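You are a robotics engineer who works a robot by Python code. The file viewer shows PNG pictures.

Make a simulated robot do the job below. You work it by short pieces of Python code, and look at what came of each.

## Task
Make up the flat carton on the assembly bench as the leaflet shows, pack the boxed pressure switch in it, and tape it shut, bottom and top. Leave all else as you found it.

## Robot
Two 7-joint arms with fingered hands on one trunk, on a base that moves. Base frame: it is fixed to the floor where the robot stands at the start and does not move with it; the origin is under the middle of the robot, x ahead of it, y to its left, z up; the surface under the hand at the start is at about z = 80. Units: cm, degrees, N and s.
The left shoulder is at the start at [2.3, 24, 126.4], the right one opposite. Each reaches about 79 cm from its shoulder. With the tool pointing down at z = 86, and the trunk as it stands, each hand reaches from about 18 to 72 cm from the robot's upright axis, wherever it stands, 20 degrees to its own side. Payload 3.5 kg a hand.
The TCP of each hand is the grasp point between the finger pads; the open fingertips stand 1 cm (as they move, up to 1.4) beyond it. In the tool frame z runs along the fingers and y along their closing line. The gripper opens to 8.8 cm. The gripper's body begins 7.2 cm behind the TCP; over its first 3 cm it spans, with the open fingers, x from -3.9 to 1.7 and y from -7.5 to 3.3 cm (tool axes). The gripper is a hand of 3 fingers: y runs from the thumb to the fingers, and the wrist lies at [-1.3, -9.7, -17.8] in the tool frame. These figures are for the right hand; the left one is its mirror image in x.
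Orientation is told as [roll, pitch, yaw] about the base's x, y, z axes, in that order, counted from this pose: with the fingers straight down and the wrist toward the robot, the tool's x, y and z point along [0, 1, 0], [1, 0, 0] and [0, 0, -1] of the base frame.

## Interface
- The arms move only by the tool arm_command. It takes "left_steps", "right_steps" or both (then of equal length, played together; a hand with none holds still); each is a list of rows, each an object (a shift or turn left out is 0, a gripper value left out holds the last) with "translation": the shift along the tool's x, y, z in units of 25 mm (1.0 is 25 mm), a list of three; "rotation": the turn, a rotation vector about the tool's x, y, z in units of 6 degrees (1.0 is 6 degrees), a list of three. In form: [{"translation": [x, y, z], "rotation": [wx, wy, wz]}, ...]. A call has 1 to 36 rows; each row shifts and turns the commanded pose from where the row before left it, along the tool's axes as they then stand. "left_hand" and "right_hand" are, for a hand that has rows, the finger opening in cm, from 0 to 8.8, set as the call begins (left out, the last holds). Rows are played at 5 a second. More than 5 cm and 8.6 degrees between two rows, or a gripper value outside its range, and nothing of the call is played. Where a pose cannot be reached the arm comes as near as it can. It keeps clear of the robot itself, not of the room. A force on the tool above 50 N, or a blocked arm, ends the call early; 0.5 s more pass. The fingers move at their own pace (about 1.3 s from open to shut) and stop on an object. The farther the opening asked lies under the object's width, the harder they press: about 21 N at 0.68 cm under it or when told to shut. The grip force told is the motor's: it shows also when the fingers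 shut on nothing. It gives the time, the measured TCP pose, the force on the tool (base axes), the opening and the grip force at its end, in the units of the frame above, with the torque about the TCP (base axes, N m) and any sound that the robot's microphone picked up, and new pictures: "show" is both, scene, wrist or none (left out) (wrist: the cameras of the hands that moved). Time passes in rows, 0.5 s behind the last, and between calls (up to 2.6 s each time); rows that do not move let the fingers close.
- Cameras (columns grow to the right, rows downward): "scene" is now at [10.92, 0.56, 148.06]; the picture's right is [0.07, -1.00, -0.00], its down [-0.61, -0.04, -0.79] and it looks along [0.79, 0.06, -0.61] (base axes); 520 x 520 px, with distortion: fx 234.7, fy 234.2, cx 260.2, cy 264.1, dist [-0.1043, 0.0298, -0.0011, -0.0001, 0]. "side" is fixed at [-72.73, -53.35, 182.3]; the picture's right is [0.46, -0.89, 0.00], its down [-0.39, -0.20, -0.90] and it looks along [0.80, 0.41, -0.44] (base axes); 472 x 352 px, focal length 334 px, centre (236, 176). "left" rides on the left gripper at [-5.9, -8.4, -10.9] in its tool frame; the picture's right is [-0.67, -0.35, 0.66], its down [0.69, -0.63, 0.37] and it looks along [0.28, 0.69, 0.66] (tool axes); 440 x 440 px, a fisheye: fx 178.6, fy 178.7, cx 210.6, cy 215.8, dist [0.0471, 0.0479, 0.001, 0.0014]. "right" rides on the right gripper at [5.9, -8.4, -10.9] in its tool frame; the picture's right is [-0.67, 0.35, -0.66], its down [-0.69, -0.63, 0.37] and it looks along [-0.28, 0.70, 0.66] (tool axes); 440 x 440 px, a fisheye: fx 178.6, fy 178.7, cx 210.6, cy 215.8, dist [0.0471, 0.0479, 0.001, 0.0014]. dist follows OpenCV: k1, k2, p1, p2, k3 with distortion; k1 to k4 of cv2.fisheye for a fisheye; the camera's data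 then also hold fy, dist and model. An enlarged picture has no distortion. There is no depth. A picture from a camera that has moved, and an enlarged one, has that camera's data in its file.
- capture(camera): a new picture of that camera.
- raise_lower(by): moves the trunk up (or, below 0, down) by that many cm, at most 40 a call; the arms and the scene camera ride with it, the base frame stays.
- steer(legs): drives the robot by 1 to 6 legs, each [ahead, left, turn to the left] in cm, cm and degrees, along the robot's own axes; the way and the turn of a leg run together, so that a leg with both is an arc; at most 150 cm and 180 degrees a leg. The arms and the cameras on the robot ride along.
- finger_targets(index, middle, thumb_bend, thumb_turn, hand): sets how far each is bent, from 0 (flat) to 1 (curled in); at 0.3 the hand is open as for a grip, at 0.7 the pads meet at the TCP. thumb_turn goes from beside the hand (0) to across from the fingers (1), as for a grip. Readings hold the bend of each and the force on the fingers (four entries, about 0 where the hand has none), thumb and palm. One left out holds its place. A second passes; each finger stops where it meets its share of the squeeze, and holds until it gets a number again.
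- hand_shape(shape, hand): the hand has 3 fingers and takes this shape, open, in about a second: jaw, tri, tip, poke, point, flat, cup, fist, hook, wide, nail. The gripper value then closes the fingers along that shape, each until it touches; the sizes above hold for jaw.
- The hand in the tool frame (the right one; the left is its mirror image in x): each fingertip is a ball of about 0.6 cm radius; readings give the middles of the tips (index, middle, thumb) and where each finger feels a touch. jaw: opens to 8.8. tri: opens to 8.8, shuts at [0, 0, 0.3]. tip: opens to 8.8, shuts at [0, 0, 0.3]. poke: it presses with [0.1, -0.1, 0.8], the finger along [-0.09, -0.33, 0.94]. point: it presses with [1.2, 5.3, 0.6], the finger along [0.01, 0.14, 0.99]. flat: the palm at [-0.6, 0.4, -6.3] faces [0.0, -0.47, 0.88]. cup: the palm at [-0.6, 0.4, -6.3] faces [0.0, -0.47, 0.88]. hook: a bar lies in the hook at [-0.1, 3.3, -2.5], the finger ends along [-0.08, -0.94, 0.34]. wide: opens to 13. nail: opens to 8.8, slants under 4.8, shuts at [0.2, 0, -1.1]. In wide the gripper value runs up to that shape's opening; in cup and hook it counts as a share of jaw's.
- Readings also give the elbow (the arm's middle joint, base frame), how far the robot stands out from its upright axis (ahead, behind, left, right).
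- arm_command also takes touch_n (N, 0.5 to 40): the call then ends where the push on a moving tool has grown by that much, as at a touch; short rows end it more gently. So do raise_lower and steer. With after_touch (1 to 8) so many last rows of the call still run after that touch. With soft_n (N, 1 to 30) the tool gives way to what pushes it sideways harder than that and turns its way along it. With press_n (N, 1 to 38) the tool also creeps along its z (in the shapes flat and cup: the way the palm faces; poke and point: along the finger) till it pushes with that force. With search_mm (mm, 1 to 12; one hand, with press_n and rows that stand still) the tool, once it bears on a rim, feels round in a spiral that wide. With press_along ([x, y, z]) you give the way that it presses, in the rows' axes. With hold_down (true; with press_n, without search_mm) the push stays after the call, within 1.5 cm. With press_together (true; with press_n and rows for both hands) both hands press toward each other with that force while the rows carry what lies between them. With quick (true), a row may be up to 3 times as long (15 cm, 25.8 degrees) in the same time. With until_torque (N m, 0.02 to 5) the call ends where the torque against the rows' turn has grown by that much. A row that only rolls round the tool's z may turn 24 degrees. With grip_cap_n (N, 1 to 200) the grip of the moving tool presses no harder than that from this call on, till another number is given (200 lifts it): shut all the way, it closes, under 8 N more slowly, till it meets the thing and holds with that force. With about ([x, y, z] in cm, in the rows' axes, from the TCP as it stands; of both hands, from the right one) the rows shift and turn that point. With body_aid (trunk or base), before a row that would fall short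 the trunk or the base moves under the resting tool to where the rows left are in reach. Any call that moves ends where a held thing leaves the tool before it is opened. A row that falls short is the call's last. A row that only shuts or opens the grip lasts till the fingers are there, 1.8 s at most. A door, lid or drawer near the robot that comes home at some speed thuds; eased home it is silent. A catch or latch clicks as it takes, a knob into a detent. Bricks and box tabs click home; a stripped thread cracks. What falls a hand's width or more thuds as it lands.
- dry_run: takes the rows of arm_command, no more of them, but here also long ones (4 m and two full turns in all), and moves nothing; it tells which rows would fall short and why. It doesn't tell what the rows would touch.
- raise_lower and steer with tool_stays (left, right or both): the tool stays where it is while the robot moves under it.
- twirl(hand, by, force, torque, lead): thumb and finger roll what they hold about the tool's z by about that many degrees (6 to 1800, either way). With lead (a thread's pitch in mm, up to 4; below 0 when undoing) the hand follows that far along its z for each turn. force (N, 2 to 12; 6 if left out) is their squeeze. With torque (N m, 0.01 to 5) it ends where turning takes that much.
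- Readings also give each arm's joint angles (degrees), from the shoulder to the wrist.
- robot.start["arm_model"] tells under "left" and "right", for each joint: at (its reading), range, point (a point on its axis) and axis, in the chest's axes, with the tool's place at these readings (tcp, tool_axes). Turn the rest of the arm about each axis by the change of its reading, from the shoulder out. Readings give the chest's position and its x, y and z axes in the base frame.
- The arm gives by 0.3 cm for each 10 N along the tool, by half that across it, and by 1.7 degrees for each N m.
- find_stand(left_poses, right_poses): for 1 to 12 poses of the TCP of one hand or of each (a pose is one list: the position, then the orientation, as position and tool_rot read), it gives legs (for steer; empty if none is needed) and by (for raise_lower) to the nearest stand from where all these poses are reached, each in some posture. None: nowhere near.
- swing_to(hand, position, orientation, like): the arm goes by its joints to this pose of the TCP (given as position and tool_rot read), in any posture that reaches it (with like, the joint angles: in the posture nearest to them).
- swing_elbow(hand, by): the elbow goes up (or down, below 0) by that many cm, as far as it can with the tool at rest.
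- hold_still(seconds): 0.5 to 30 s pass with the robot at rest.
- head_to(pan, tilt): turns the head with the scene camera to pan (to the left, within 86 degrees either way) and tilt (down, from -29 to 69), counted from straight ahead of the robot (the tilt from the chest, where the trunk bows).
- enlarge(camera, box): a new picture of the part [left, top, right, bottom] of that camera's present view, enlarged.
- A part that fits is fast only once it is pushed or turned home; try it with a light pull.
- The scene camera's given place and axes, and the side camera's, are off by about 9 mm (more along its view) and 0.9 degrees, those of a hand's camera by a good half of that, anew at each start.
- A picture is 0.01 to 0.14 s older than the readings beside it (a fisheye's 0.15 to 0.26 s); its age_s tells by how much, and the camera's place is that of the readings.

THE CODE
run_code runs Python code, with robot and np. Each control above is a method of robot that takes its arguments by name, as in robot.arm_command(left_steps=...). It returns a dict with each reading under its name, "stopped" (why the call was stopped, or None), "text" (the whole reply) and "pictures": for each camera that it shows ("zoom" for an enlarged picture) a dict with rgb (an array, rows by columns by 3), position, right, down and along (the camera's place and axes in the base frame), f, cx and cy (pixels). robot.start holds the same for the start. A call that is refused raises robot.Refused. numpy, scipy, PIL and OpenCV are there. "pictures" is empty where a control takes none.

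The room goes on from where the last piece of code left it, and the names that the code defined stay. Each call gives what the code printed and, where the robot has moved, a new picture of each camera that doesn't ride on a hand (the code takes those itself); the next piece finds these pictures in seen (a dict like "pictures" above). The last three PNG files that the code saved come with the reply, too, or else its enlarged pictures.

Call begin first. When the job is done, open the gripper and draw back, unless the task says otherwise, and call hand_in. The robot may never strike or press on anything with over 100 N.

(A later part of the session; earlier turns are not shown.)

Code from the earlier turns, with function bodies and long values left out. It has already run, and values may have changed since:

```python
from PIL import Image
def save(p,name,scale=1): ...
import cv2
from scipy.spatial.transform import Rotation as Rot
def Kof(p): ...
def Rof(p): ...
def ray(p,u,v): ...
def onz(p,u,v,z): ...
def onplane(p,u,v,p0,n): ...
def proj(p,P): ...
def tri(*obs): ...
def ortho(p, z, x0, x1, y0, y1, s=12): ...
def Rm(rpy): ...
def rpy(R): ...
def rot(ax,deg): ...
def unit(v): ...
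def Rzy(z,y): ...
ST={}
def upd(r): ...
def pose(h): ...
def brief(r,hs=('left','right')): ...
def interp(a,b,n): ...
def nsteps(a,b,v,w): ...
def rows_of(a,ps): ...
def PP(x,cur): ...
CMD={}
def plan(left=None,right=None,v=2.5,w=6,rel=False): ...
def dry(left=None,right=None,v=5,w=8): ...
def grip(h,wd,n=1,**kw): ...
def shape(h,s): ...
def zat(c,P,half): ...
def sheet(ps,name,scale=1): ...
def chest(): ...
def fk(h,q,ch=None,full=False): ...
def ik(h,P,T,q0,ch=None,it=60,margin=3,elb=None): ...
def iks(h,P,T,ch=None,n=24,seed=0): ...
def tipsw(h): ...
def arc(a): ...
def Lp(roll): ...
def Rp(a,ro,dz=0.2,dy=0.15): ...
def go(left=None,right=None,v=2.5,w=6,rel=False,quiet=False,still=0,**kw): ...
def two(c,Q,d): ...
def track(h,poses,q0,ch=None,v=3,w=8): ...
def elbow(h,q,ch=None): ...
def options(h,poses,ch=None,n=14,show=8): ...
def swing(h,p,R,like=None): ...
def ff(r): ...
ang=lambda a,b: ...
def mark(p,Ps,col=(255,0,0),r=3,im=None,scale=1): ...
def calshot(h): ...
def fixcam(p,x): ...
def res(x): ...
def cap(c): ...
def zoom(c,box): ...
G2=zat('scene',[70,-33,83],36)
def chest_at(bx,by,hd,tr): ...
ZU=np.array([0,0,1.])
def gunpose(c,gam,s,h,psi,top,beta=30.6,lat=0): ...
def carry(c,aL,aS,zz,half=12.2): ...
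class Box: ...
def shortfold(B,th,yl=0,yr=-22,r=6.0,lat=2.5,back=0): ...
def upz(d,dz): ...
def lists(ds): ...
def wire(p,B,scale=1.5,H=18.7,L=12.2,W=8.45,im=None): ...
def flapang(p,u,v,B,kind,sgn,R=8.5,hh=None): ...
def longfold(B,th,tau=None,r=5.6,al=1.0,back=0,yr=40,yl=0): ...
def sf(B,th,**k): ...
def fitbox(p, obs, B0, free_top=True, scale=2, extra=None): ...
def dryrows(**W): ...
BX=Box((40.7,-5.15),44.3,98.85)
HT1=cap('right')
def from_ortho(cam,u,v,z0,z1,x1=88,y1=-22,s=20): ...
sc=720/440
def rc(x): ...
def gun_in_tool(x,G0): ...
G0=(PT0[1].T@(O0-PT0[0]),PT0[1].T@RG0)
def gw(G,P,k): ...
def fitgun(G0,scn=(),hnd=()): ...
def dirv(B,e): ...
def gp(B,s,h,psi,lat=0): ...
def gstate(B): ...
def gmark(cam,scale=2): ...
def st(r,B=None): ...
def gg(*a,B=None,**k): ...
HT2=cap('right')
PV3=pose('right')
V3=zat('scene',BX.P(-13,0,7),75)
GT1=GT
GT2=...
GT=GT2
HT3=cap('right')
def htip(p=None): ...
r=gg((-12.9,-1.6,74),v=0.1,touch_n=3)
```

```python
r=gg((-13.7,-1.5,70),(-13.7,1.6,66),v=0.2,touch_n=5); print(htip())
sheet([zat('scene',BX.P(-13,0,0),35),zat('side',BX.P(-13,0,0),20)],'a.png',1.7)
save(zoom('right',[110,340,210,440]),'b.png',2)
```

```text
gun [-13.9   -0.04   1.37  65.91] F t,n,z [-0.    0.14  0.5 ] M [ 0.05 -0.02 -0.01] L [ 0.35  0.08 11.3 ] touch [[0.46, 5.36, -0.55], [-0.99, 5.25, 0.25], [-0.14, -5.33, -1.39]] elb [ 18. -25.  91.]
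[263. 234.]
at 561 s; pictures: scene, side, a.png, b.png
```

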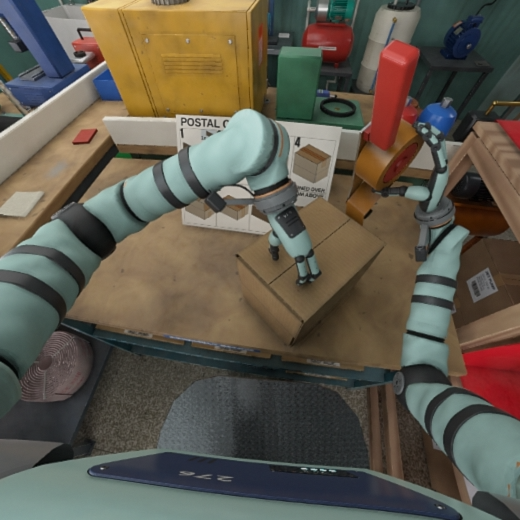

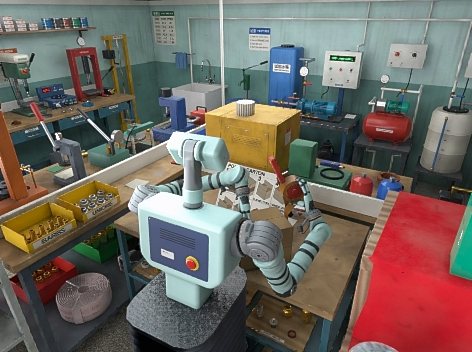

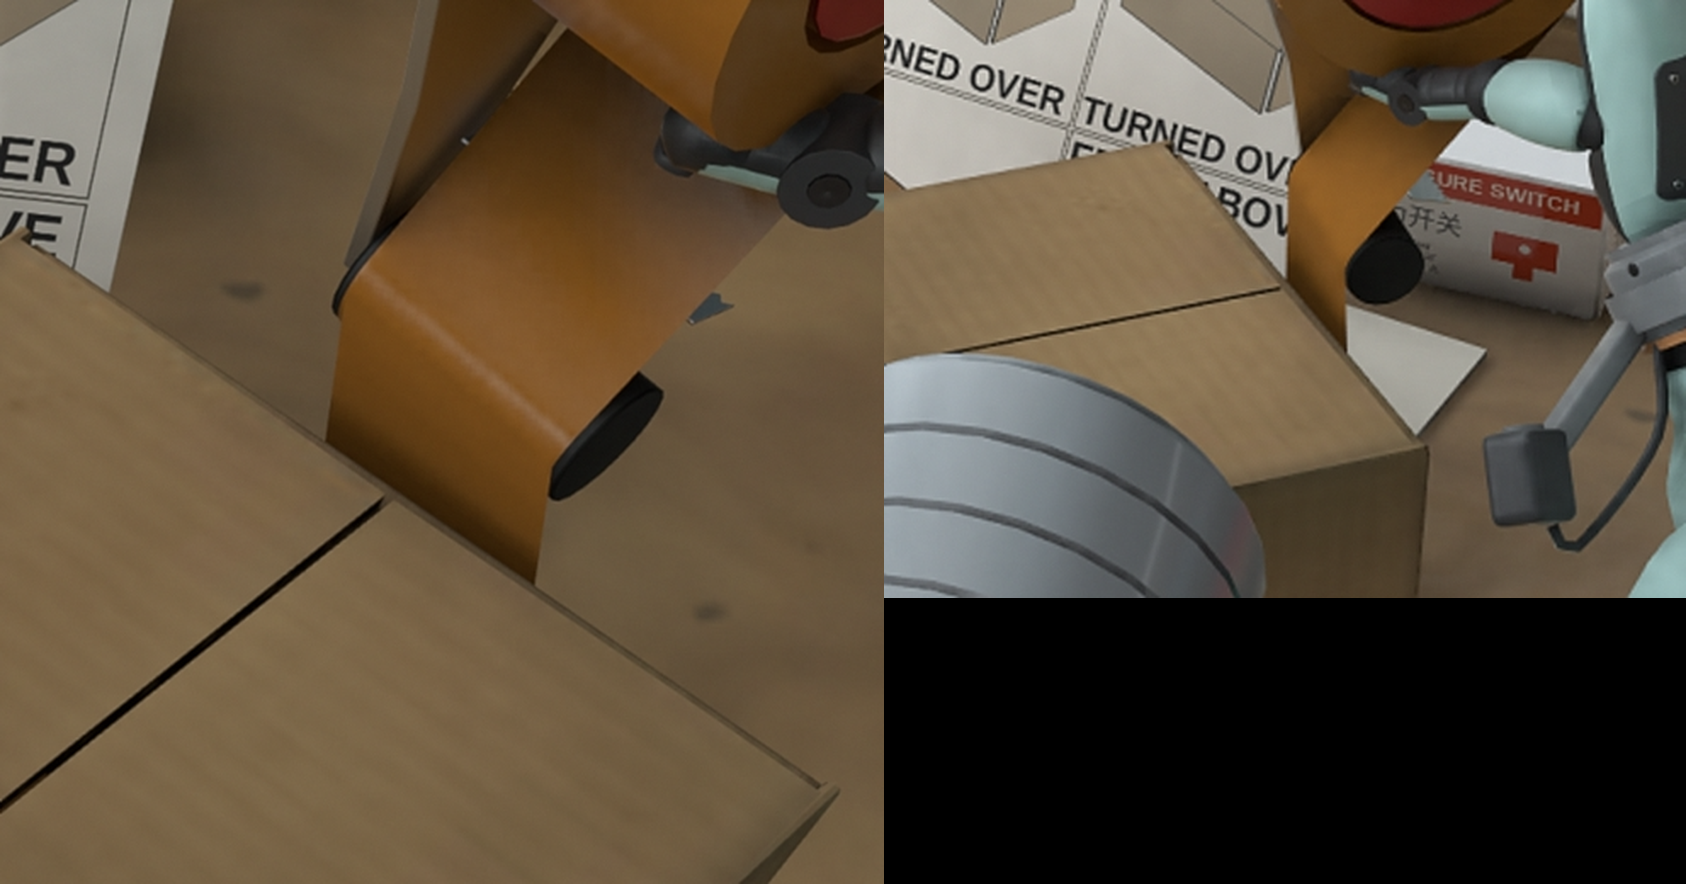

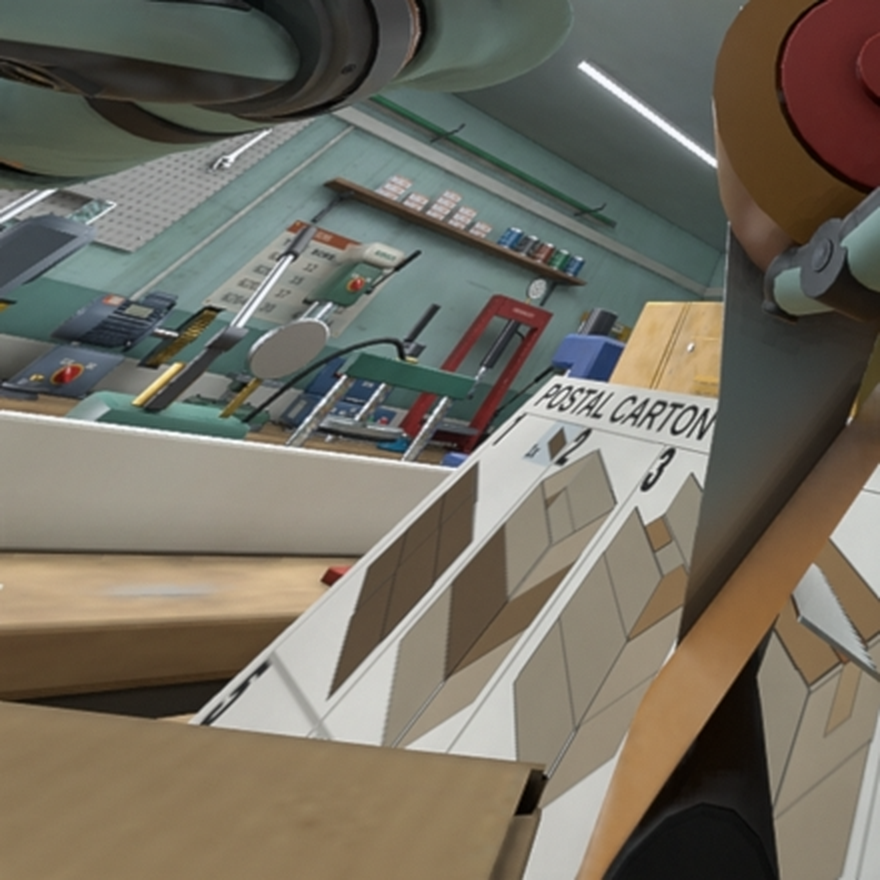

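```python
r=gg((-12.6,1.7,70),(-11.0,1.7,85),v=0.3,lat=0.5,touch_n=4); print(htip())
if not r['bad']: r=gg((-11.0,0.4,85),v=0.1,lat=0.5,touch_n=4); print(htip())
sheet([gmark(zat('scene',BX.P(-11,0,5),60),scale=1.7),zat('side',BX.P(-12,0,2),26)],'a.png')
```

```text
gun [-11.2    0.54   1.53  84.89] F t,n,z [ 0.29 -0.85  0.2 ] M [ 0.07  0.02 -0.05] L [-0.57  0.28 11.7 ] touch [[0.44, 5.25, -0.56], [-1.04, 5.16, 0.16], [-0.06, -5.35, -1.41]] elb [ 15. -22.  90.]
[263. 241.]
gun [-11.19   0.66   1.12  84.98] F t,n,z [-0.35 -0.64  2.7 ] M [ 0.01  0.09 -0.01] L [-0.77 -0.36 11.9 ] touch [[0.53, 5.3, -0.58], [-1.07, 5.17, 0.21], [-0.04, -5.38, -1.39]] elb [ 15. -22.  90.]
   STOP stopped in row 7 (right hand): the force on the tool changed by as much as was asked; the commanded pose now l
  > heard: snap, rip
[263. 236.]
at 566 s; pictures: scene, side, a.png
```

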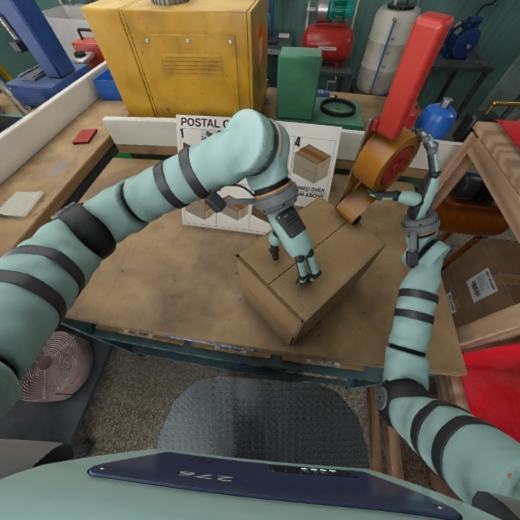

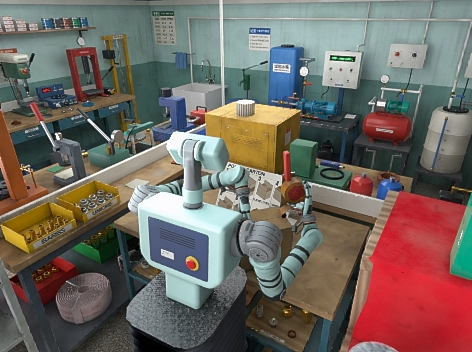

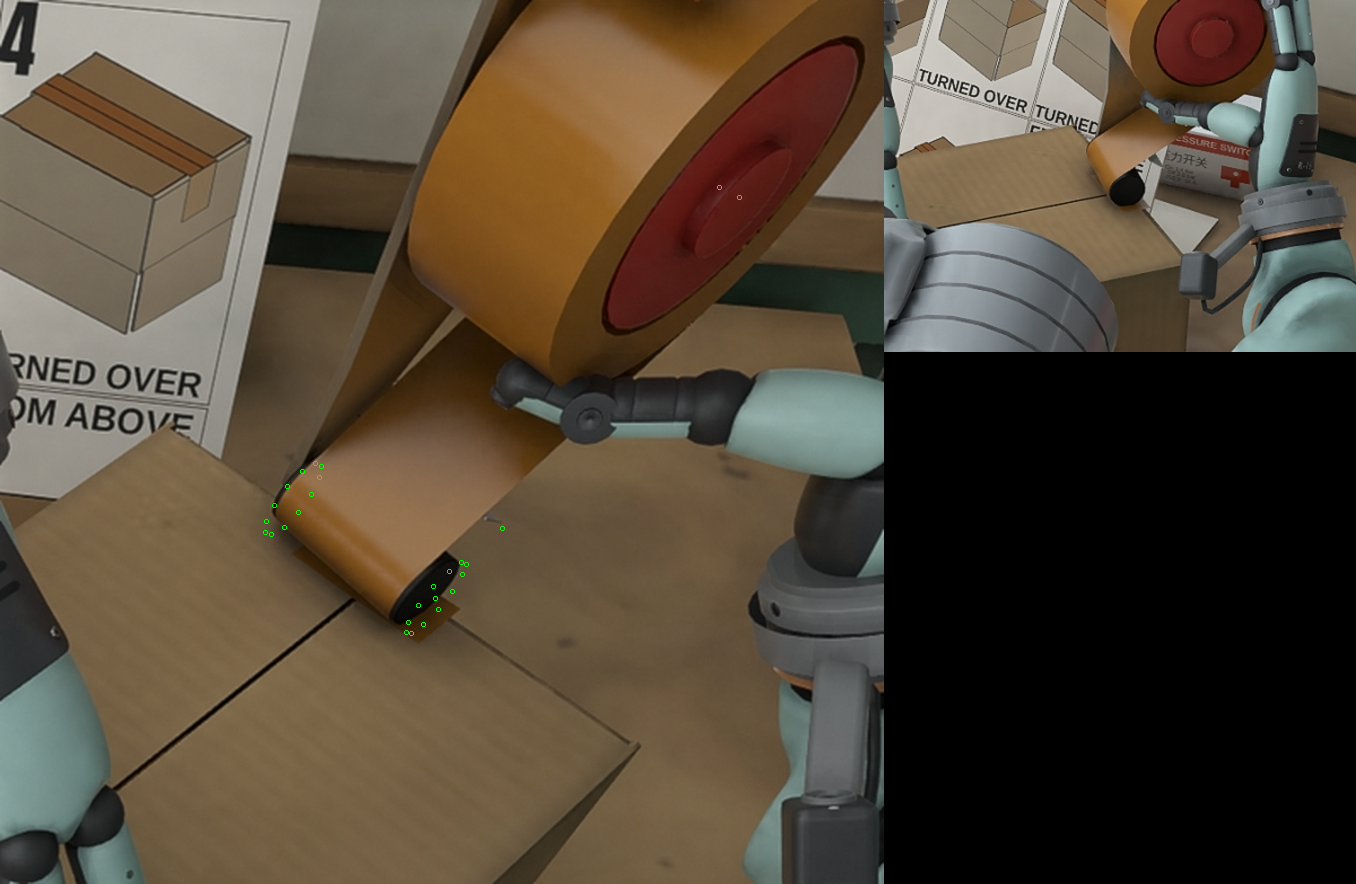

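```python
p,R=pose('left'); tip=p+R@np.array([0,0,0.3]); Rn=rot(np.cross(ZU,BX.t),28)@R
print(-Rn[:,2]@BX.t)
dry(left=(tip-Rn@np.array([0,0,0.3])+0.3*BX.t,Rn))
CMD.pop('left',None)
r=go(left=(tip-Rn@np.array([0,0,0.3])+0.3*BX.t+[0,0,-0.05],Rn),w=2.5,still=2); print(r['left_finger forces'])
r=gg((-11.1,0.9,70),(-11.1,0.9,55),v=0.3,w=2,lat=0.6,still=2); print(htip())
sheet([gmark(zat('scene',BX.P(-4,0,5),100),scale=1.9)],'a.png')
```

```text
0.46794760624595777
every row is in reach
left fingertips at the last pose, as now bent (base frame): [[32.9, -2.1, 98.8], [33.7, -3.0, 99.4], [37.7, 2.2, 99.1]]
L [35.24  0.08 99.86] [  28.2   -1.  -134.3] F [-1.2  2.3 16.7] M [-0.3   0.33 -0.06] w 5.23 g 0.1 elb [ 29.  36. 101.]
  > left_touch: [[-0.46, 3.5, 0.84], -, [-0.17, -3.7, 0.94]]
  > right_touch: [[0.6, 5.34, -0.64], [-0.99, 5.19, 0.18], [-0.11, -5.25, -1.36]]
[15.0, 0.0, 0.0, 0.1, 1.4, 0.0]
gun [-11.02   0.43   0.96  54.92] F t,n,z [0.49 0.64 3.3 ] M [ 0.   -0.01 -0.03] L [ 2.11  1.02 16.4 ] touch [[0.52, 5.32, -0.53], [-0.94, 5.21, 0.16], [-0.02, -5.21, -1.35]] elb [ 16. -25.  90.]
[275. 257.]
at 574 s; pictures: scene, side, a.png
```

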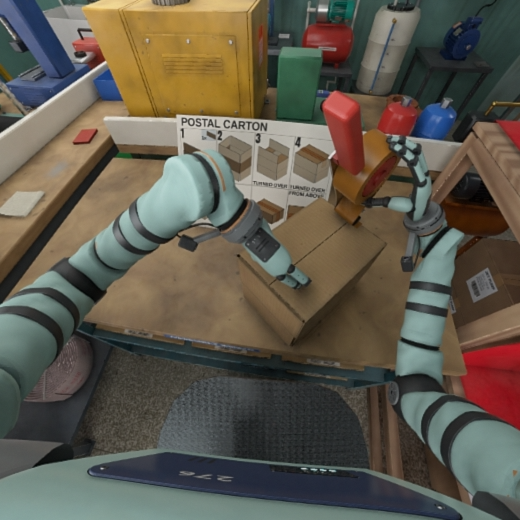

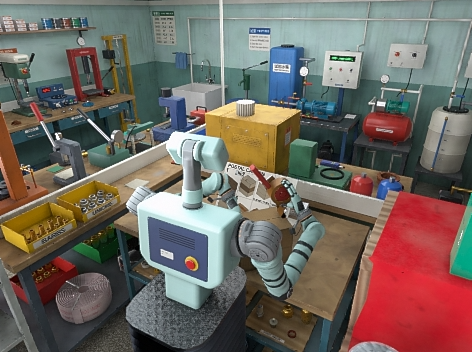

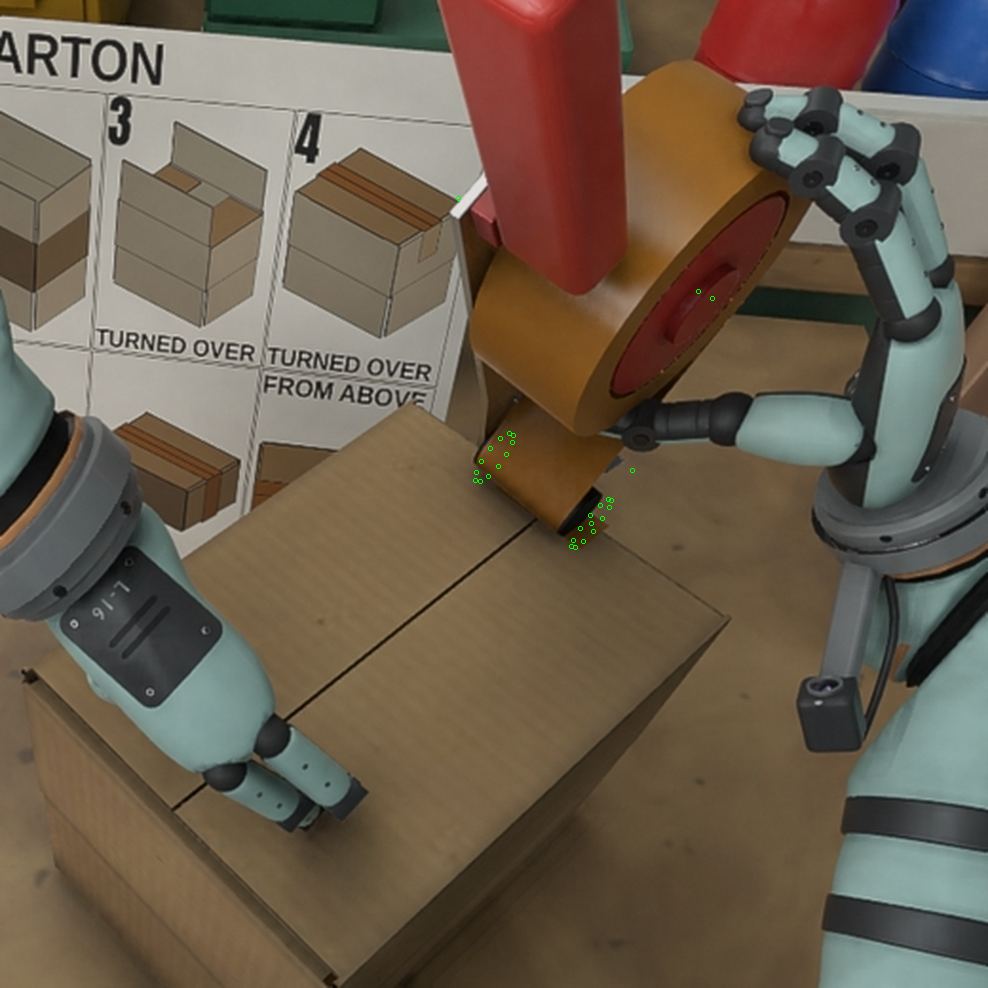

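```python
HT4=cap('right'); PV4=pose('right'); V4=zat('scene',BX.P(-9,0,12),85)
print(ST['right_finger forces'],ST['right_fingertips'],ST['right_bend'])
sheet([Image.fromarray(HT3['rgb']).resize((720,720)),Image.fromarray(HT4['rgb']).resize((720,720))],'a.png'); gmark(V4).save('b.png')
```

```text
[5.2, 11.9, 0.0, 0.1, 18.8, 0.0] [[0.47, 5.65, -0.27], [-0.87, 5.57, 0.23], [-0.01, -5.76, -0.35]] [0.26, 0.27, 0.0, 0.99]
at 574 s; pictures: a.png, b.png
```

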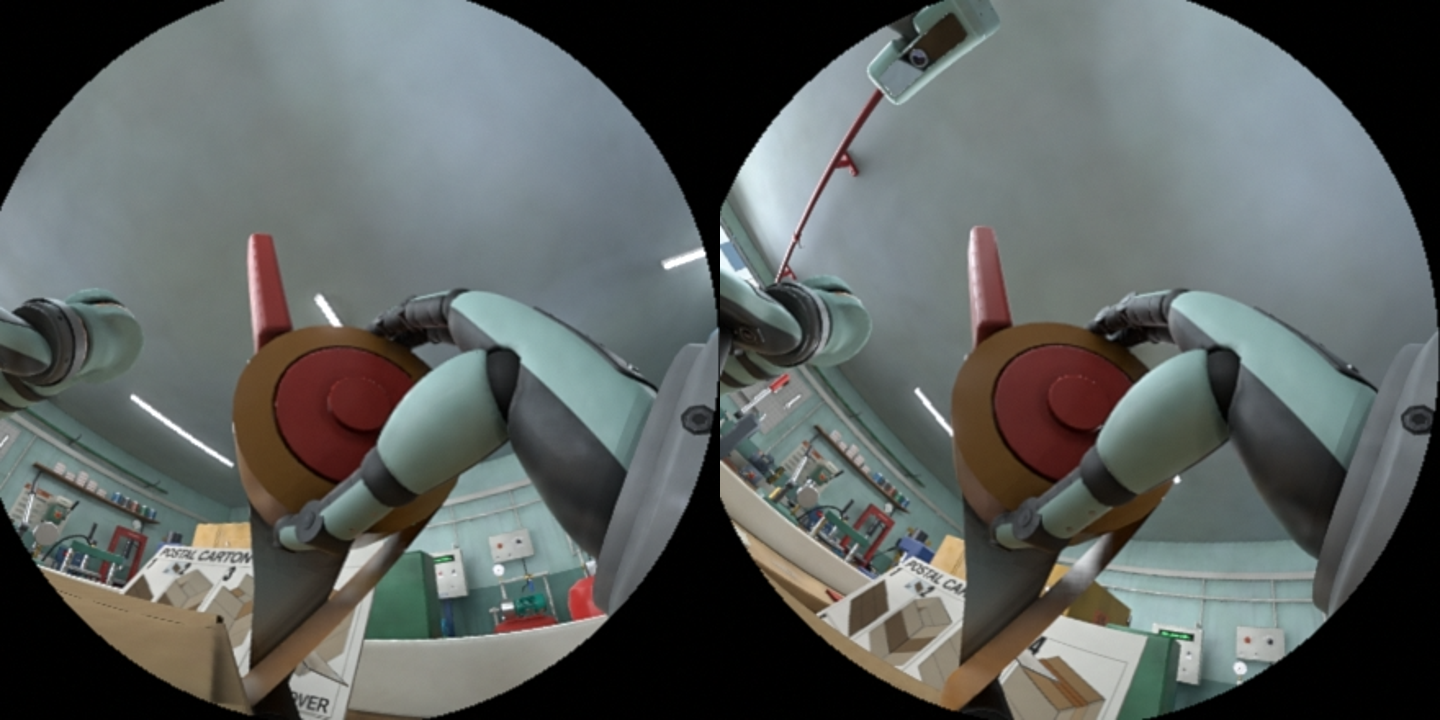

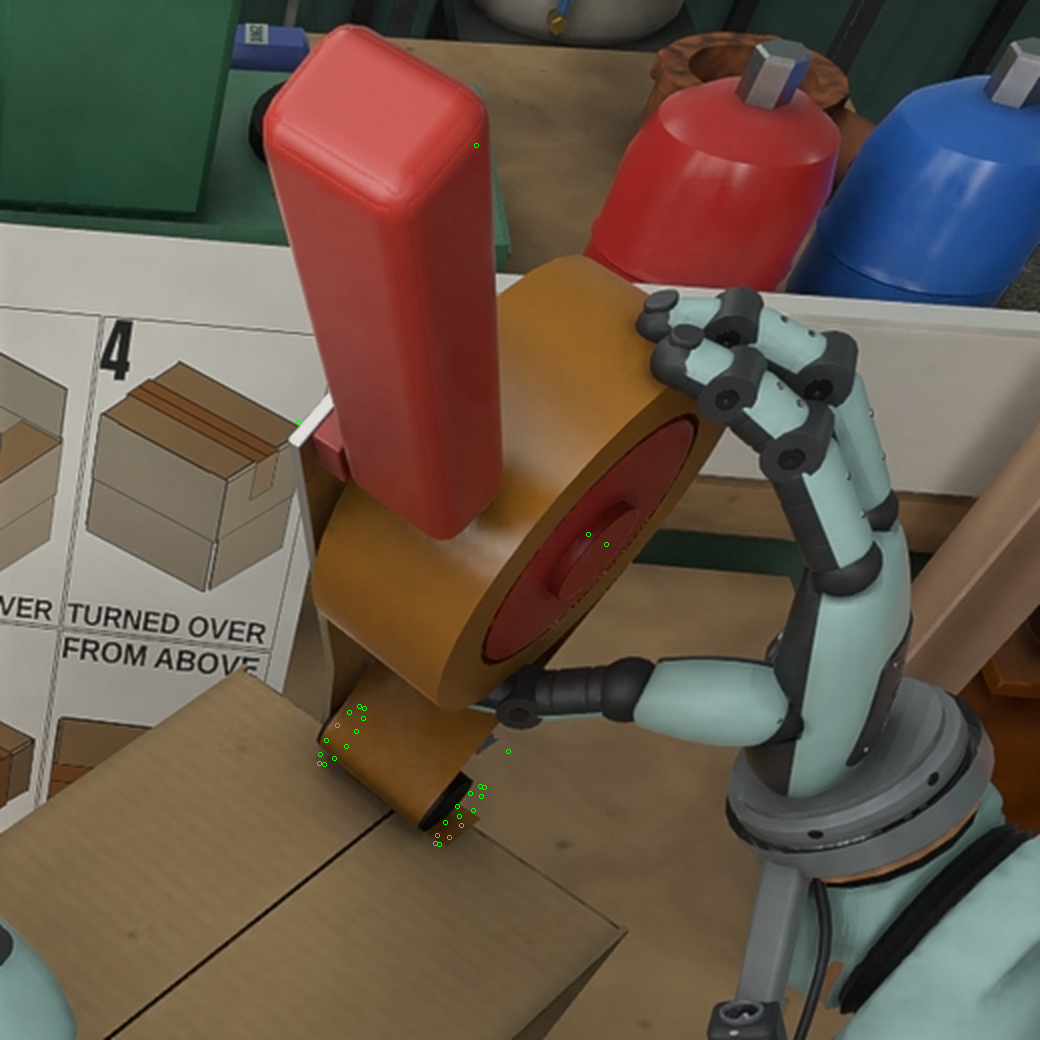

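```python
p,R=CMD['left']; r=go(left=(p+[0,0,0.12],rot(BX.t,2.2)@R),rel=True,still=2); print(r['left_finger forces'])
r=gg((-11.0,0.7,55),(-7,0.7,55),v=0.3,lat=0.3,touch_n=6)
if not r['bad']: r=gg((-2.5,0.7,55),v=0.3,lat=0.2,touch_n=6)
sheet([gmark(zat('scene',BX.P(-4,0,5),100),scale=1.7),zat('side',BX.P(-7,0,2),30)],'a.png'); save(cap('right'),'b.png',720/440)
```

```text
L [35.27  0.06 99.85] [  28.1   -2.3 -134.3] F [-1.9  2.4 14.2] M [ 0.12 -0.1   0.15] w 5.26 g 0.1 elb [ 28.  36. 101.]
  > left_touch: [[-0.6, 3.47, 0.98], -, [-0.09, -3.73, 0.91]]
  > right_touch: [[0.64, 5.26, -0.58], [-0.9, 5.19, 0.21], [-0.06, -5.28, -1.41]]
[5.3, 0.0, 0.0, 0.1, 9.2, 0.0]
gun [-6.87  0.21  0.89 54.5 ] F t,n,z [-1.28  0.55  7.8 ] M [ 0.03 -0.31 -0.01] L [ 1.9   0.38 13.4 ] touch [[0.54, 5.34, -0.55], [-1.03, 5.19, 0.1], [-0.16, -5.15, -1.4]] elb [ 14. -23.  89.]
  > heard: rip, rip
gun [-2.59 -0.02  0.99 54.41] F t,n,z [-1.84  0.12  8.3 ] M [-0.01 -0.37  0.02] L [ 2.97  0.04 14.9 ] touch [[0.47, 5.29, -0.59], [-0.87, 5.31, 0.14], [-0.08, -5.22, -1.29]] elb [ 10. -22.  88.]
  > heard: rip, rip
at 582 s; pictures: scene, side, a.png, b.png
```

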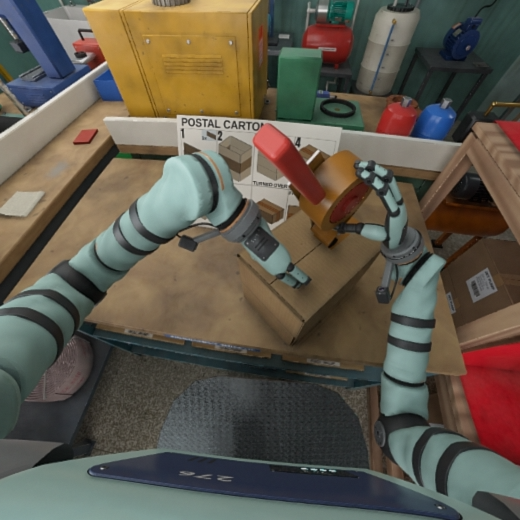

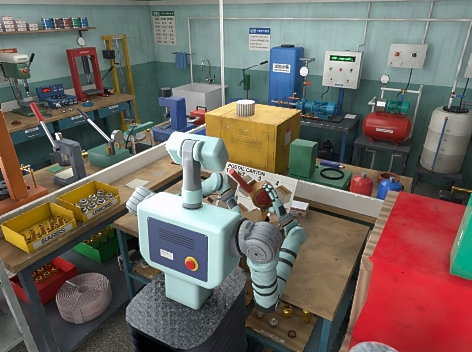

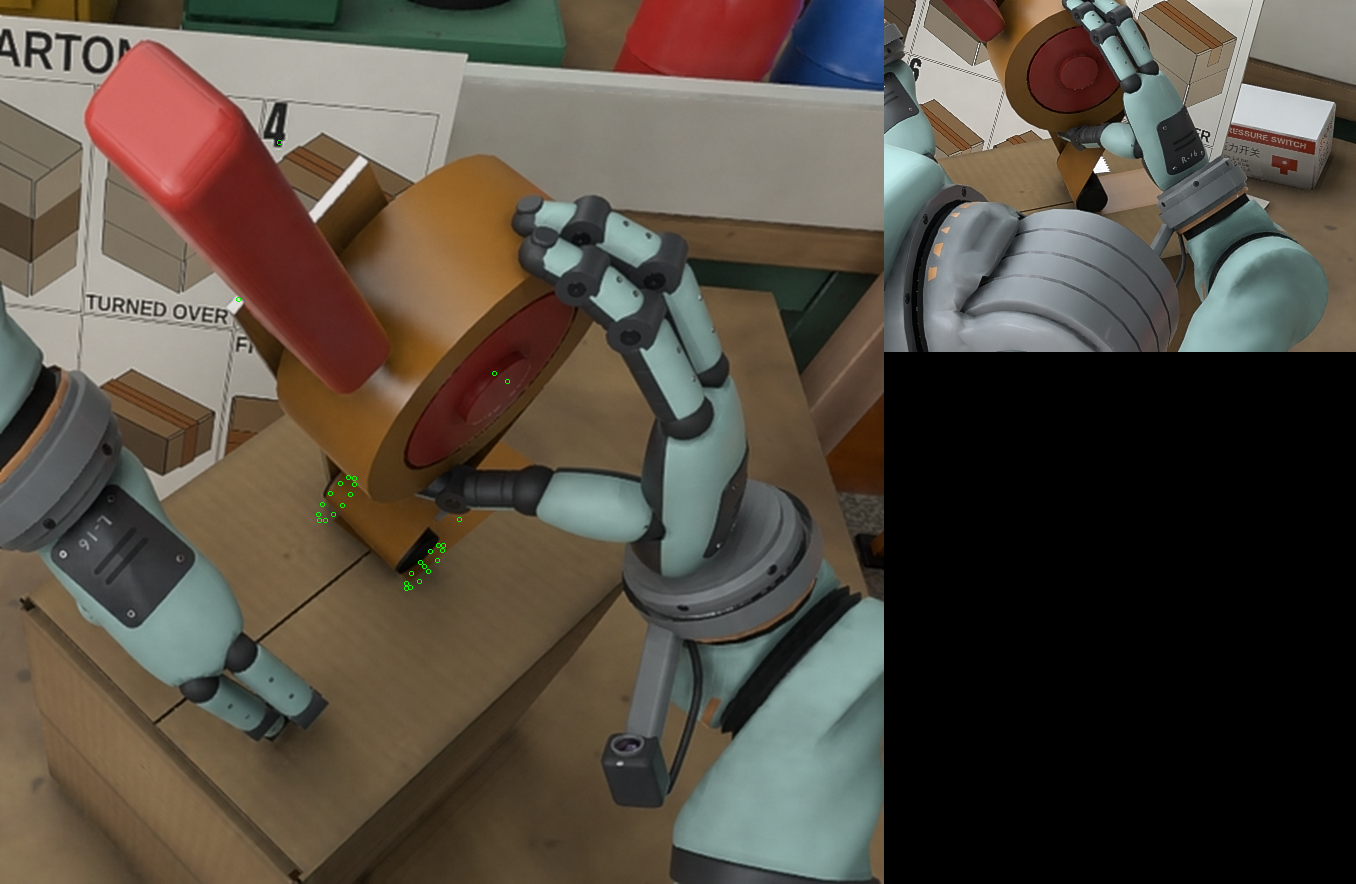

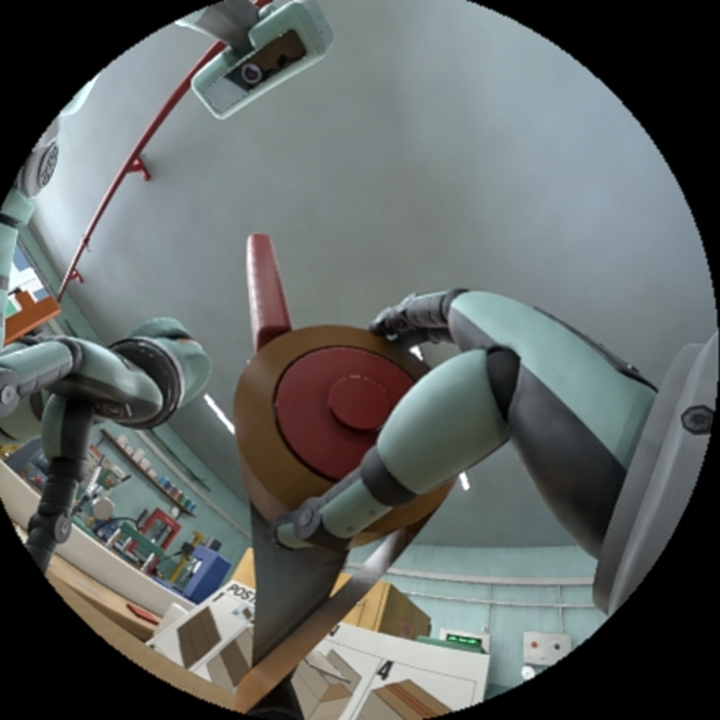

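```python
def heard(r): return ' '.join(l for l in r['text'].split('\n') if 'heard' in l)
for ps in (60,65,70,75,80,85,90,95,100):
    r=gg((-2.5,0.8,ps),w=1.5,lat=0.2)
    if 'snap' in heard(r) or r['bad']: break
sheet([zat('scene',BX.P(-5,0,2),45),zat('side',BX.P(-5,0,2),20)],'a.png',1.6); save(cap('right'),'b.png',720/440)
```

```text
gun [-2.42  0.03  0.92 59.23] F t,n,z [-0.85 -0.29  8.6 ] M [-0.03 -0.18 -0.01] L [ 1.27 -0.13 13.  ] touch [[0.55, 5.31, -0.59], [-1.03, 5.17, 0.07], [-0.04, -5.17, -1.3]] elb [ 10. -21.  89.]
gun [-2.43 -0.02  0.92 64.6 ] F t,n,z [-1.21  0.9   9.3 ] M [-0.04 -0.16 -0.01] L [ 3.18 -0.17 14.5 ] touch [[0.49, 5.27, -0.6], [-1.03, 5.2, 0.08], [0.04, -5.2, -1.29]] elb [ 10. -21.  88.]
gun [-2.47 -0.11  0.92 69.73] F t,n,z [-1.2   0.06  9.4 ] M [-0.01 -0.04 -0.01] L [ 3.11  0.46 14.1 ] touch [[0.51, 5.35, -0.46], [-0.99, 5.32, 0.04], [-0.01, -5.18, -1.37]] elb [ 10. -22.  88.]
gun [-2.24 -0.19  0.9  75.01] F t,n,z [-0.15  0.99  7.9 ] M [-0.02  0.05 -0.02] L [ 2.55 -0.11 14.8 ] touch [[0.53, 5.4, -0.47], [-1.09, 5.37, 0.12], [-0.05, -5.16, -1.41]] elb [  9. -21.  88.]
gun [-2.36 -0.01  1.02 80.2 ] F t,n,z [-0.42 -0.15  6.7 ] M [0.03 0.21 0.01] L [ 2.35 -1.17 14.4 ] touch [[0.5, 5.41, -0.56], [-0.95, 5.35, 0.11], [0.03, -5.21, -1.4]] elb [  9. -21.  88.]
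gun [-2.23 -0.07  0.98 85.36] F t,n,z [-0.56 -0.57  6.6 ] M [0.04 0.26 0.02] L [ 3.32  0.39 14.6 ] touch [[0.54, 5.46, -0.65], [-0.93, 5.38, 0.13], [0.05, -5.21, -1.26]] elb [  9. -21.  88.]
gun [-2.21 -0.06  0.98 90.5 ] F t,n,z [ 0.15 -0.42  8.  ] M [0.02 0.3  0.02] L [ 2.04  1.23 13.6 ] touch [[0.58, 5.39, -0.61], [-0.9, 5.34, 0.2], [-0.04, -5.21, -1.33]] elb [  8. -21.  88.]
gun [-2.2  -0.07  0.85 95.23] F t,n,z [-1.42  0.12  6.7 ] M [ 0.02  0.29 -0.01] L [ 2.54  0.6  13.6 ] touch [[0.49, 5.41, -0.61], [-0.87, 5.3, 0.12], [0.05, -5.16, -1.31]] elb [  8. -21.  88.]
gun [ -2.32  -0.16   1.1  100.64] F t,n,z [-1.27 -0.16  5.9 ] M [-0.02  0.33  0.  ] L [ 3.31  1.24 14.4 ] touch [[0.47, 5.39, -0.59], [-0.91, 5.34, 0.06], [0.04, -5.26, -1.36]] elb [  7. -21.  88.]
at 592 s; pictures: scene, side, a.png, b.png
```

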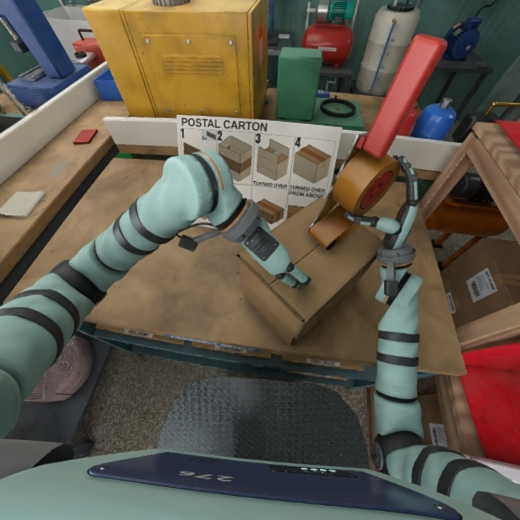

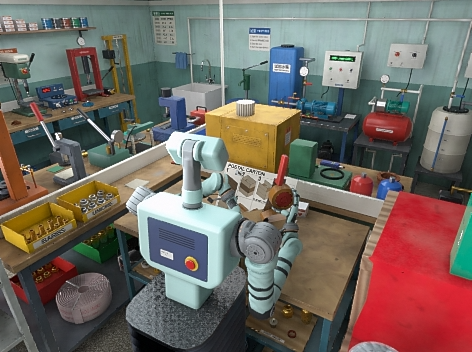

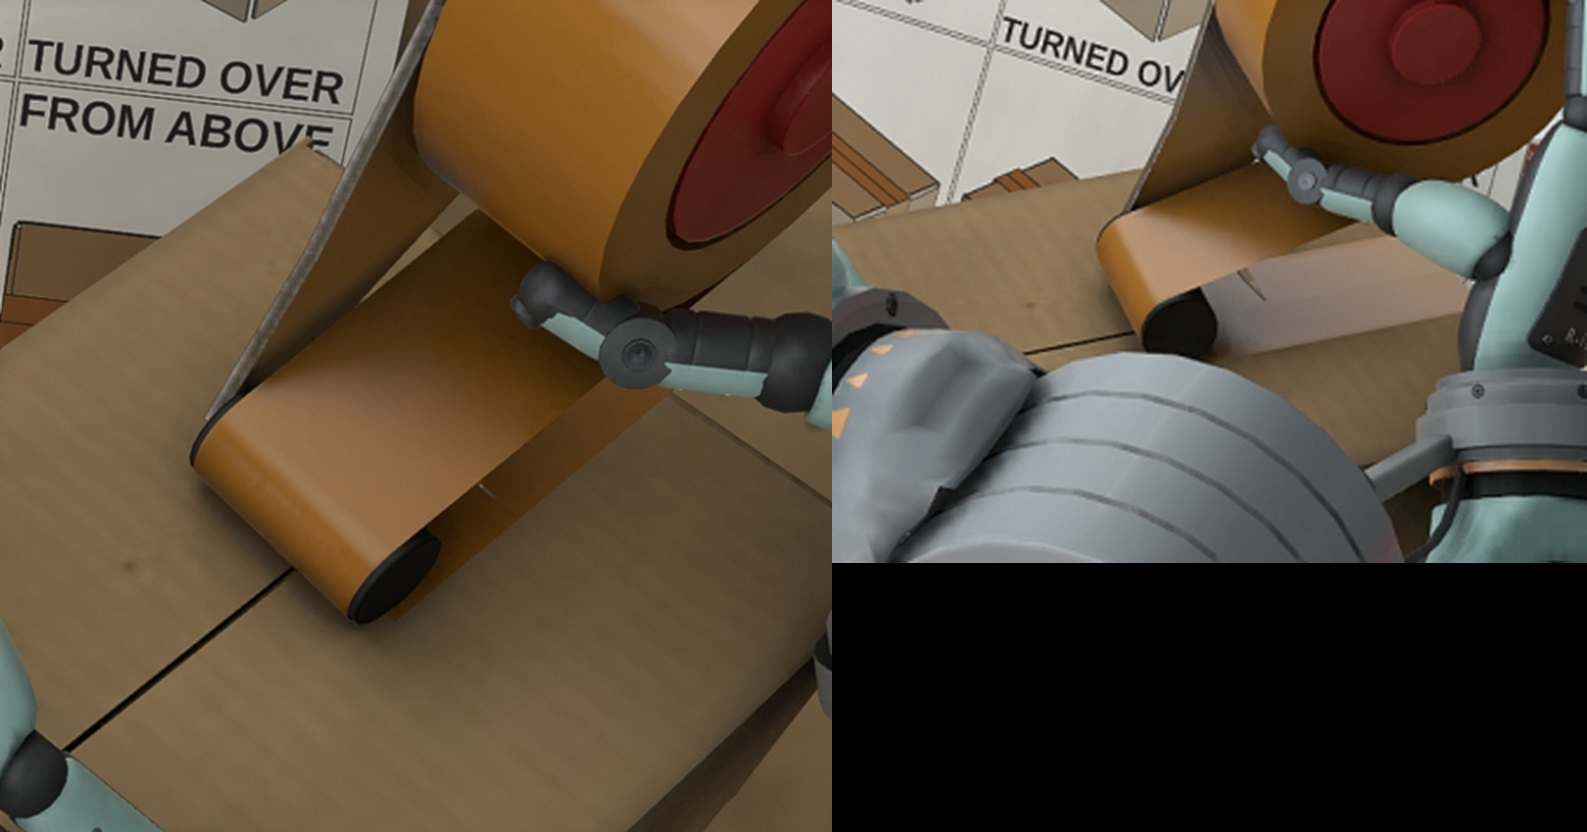

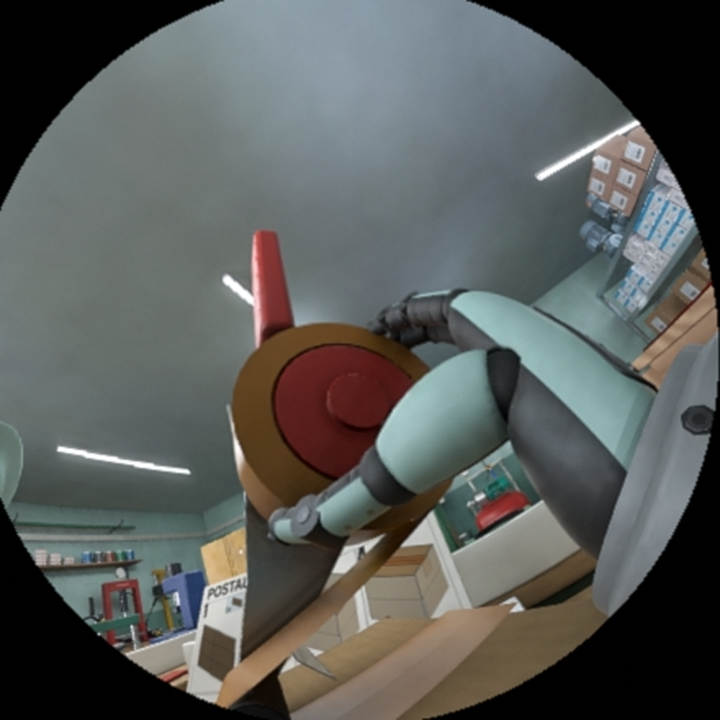

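```python
for ps in (105,110,115,120,124,127):
    r=gg((-2.5,0.8,ps),w=1.2,lat=0.2,touch_n=8)
    if 'snap' in heard(r) or r['bad']: break
sheet([zat('scene',BX.P(-5,0,2),55),zat('side',BX.P(-6,0,2),22)],'a.png',1.6); save(cap('right'),'b.png',720/440)
```

```text
gun [ -2.25  -0.17   1.01 105.42] F t,n,z [-1.13 -0.01  7.4 ] M [0.31 0.33 0.03] L [ 2.89  0.67 14.6 ] touch [[0.58, 5.43, -0.57], [-0.96, 5.35, 0.06], [-0.07, -5.13, -1.27]] elb [  7. -21.  88.]
gun [ -2.32  -0.31   1.   110.57] F t,n,z [-1.07 -4.96  9.  ] M [0.62 0.47 0.12] L [ 3.14  3.5  14.6 ] touch [[0.62, 5.37, -0.62], [-0.85, 5.27, -0.01], [-0.02, -5.18, -1.29]] elb [  6. -22.  88.]
gun [ -2.17  -0.5    0.95 115.49] F t,n,z [-2.84 -5.06 11.7 ] M [0.84 0.34 0.16] L [ 2.99  4.07 13.7 ] touch [[0.48, 5.39, -0.63], [-0.94, 5.25, 0.13], [-0.01, -5.2, -1.27]] elb [  6. -22.  88.]
gun [ -2.22  -0.47   1.08 120.87] F t,n,z [-1.14 -5.03  6.5 ] M [0.6  0.44 0.19] L [ 3.77  3.86 14.7 ] touch [[0.45, 5.5, -0.6], [-0.94, 5.32, 0.13], [-0.06, -5.21, -1.3]] elb [  5. -22.  88.]
gun [ -2.21  -0.44   0.94 124.65] F t,n,z [ 0.06 -4.95  8.6 ] M [0.56 0.59 0.12] L [ 2.35  4.41 13.6 ] touch [[0.49, 5.31, -0.64], [-1.01, 5.19, 0.1], [0.0, -5.23, -1.29]] elb [  5. -21.  88.]
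gun [ -2.25  -0.44   0.94 127.37] F t,n,z [-0.78 -5.81  7.7 ] M [0.58 0.52 0.23] L [ 2.64  3.71 15.3 ] touch [[0.5, 5.29, -0.56], [-0.92, 5.13, 0.14], [-0.04, -5.18, -1.29]] elb [  5. -21.  88.]
at 600 s; pictures: scene, side, a.png, b.png
```

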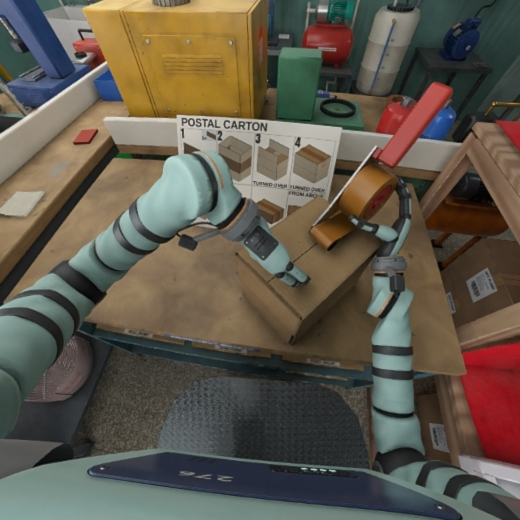

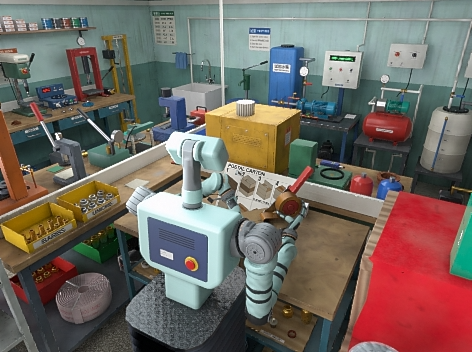

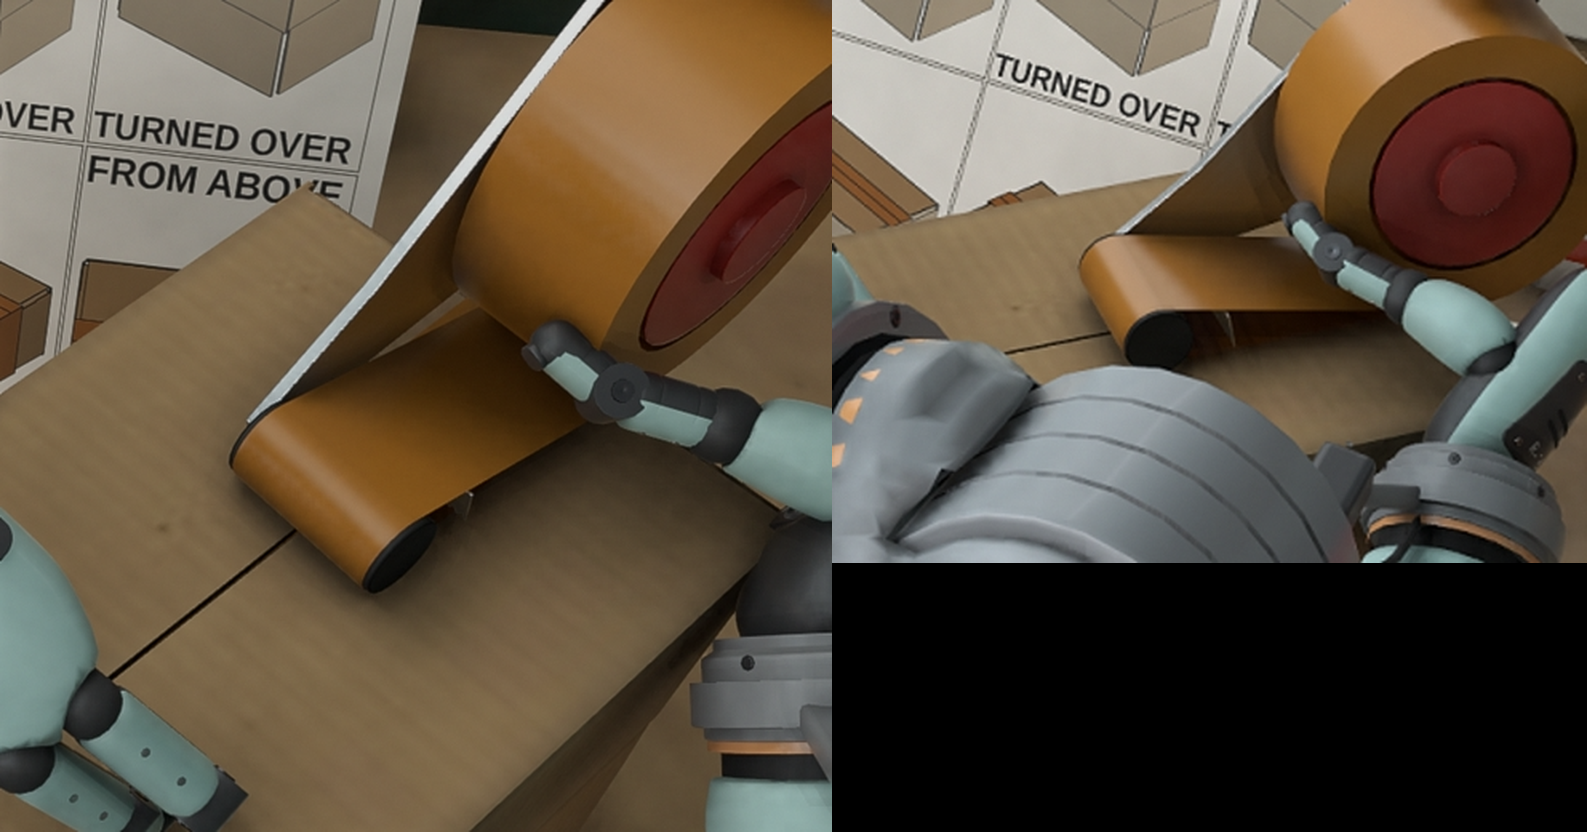

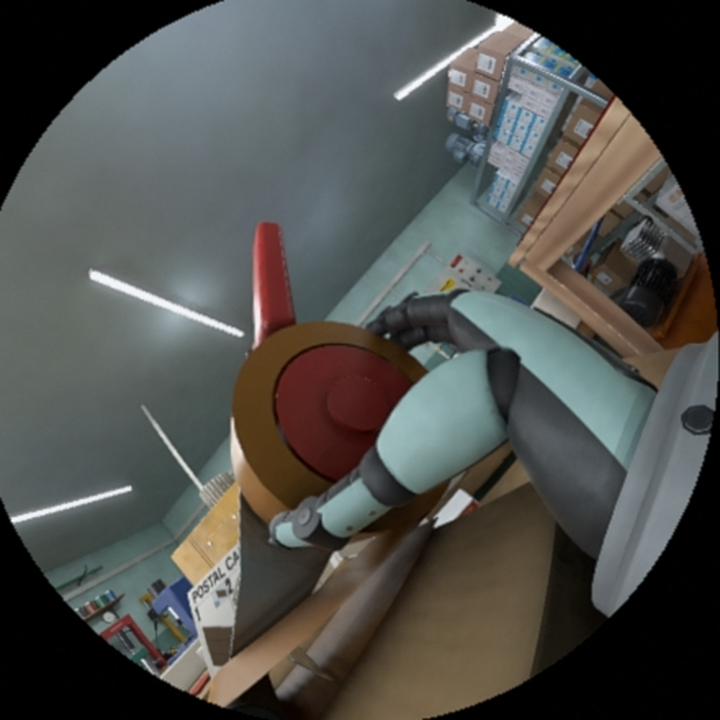

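```python
import time
print(gstate(BX))
a=cap('scene'); b=cap('side'); c=cap('right'); d=cap('left')
sheet([a,b],'a.png',1.6); sheet([c,d],'b.png',1.6)
sheet([zat('scene',BX.P(0,0,0),90),zat('side',BX.P(0,0,0),50)],'c.png')
```

```text
[ -2.25  -0.44   0.94 127.37]
at 600 s; pictures: a.png, b.png, c.png
```

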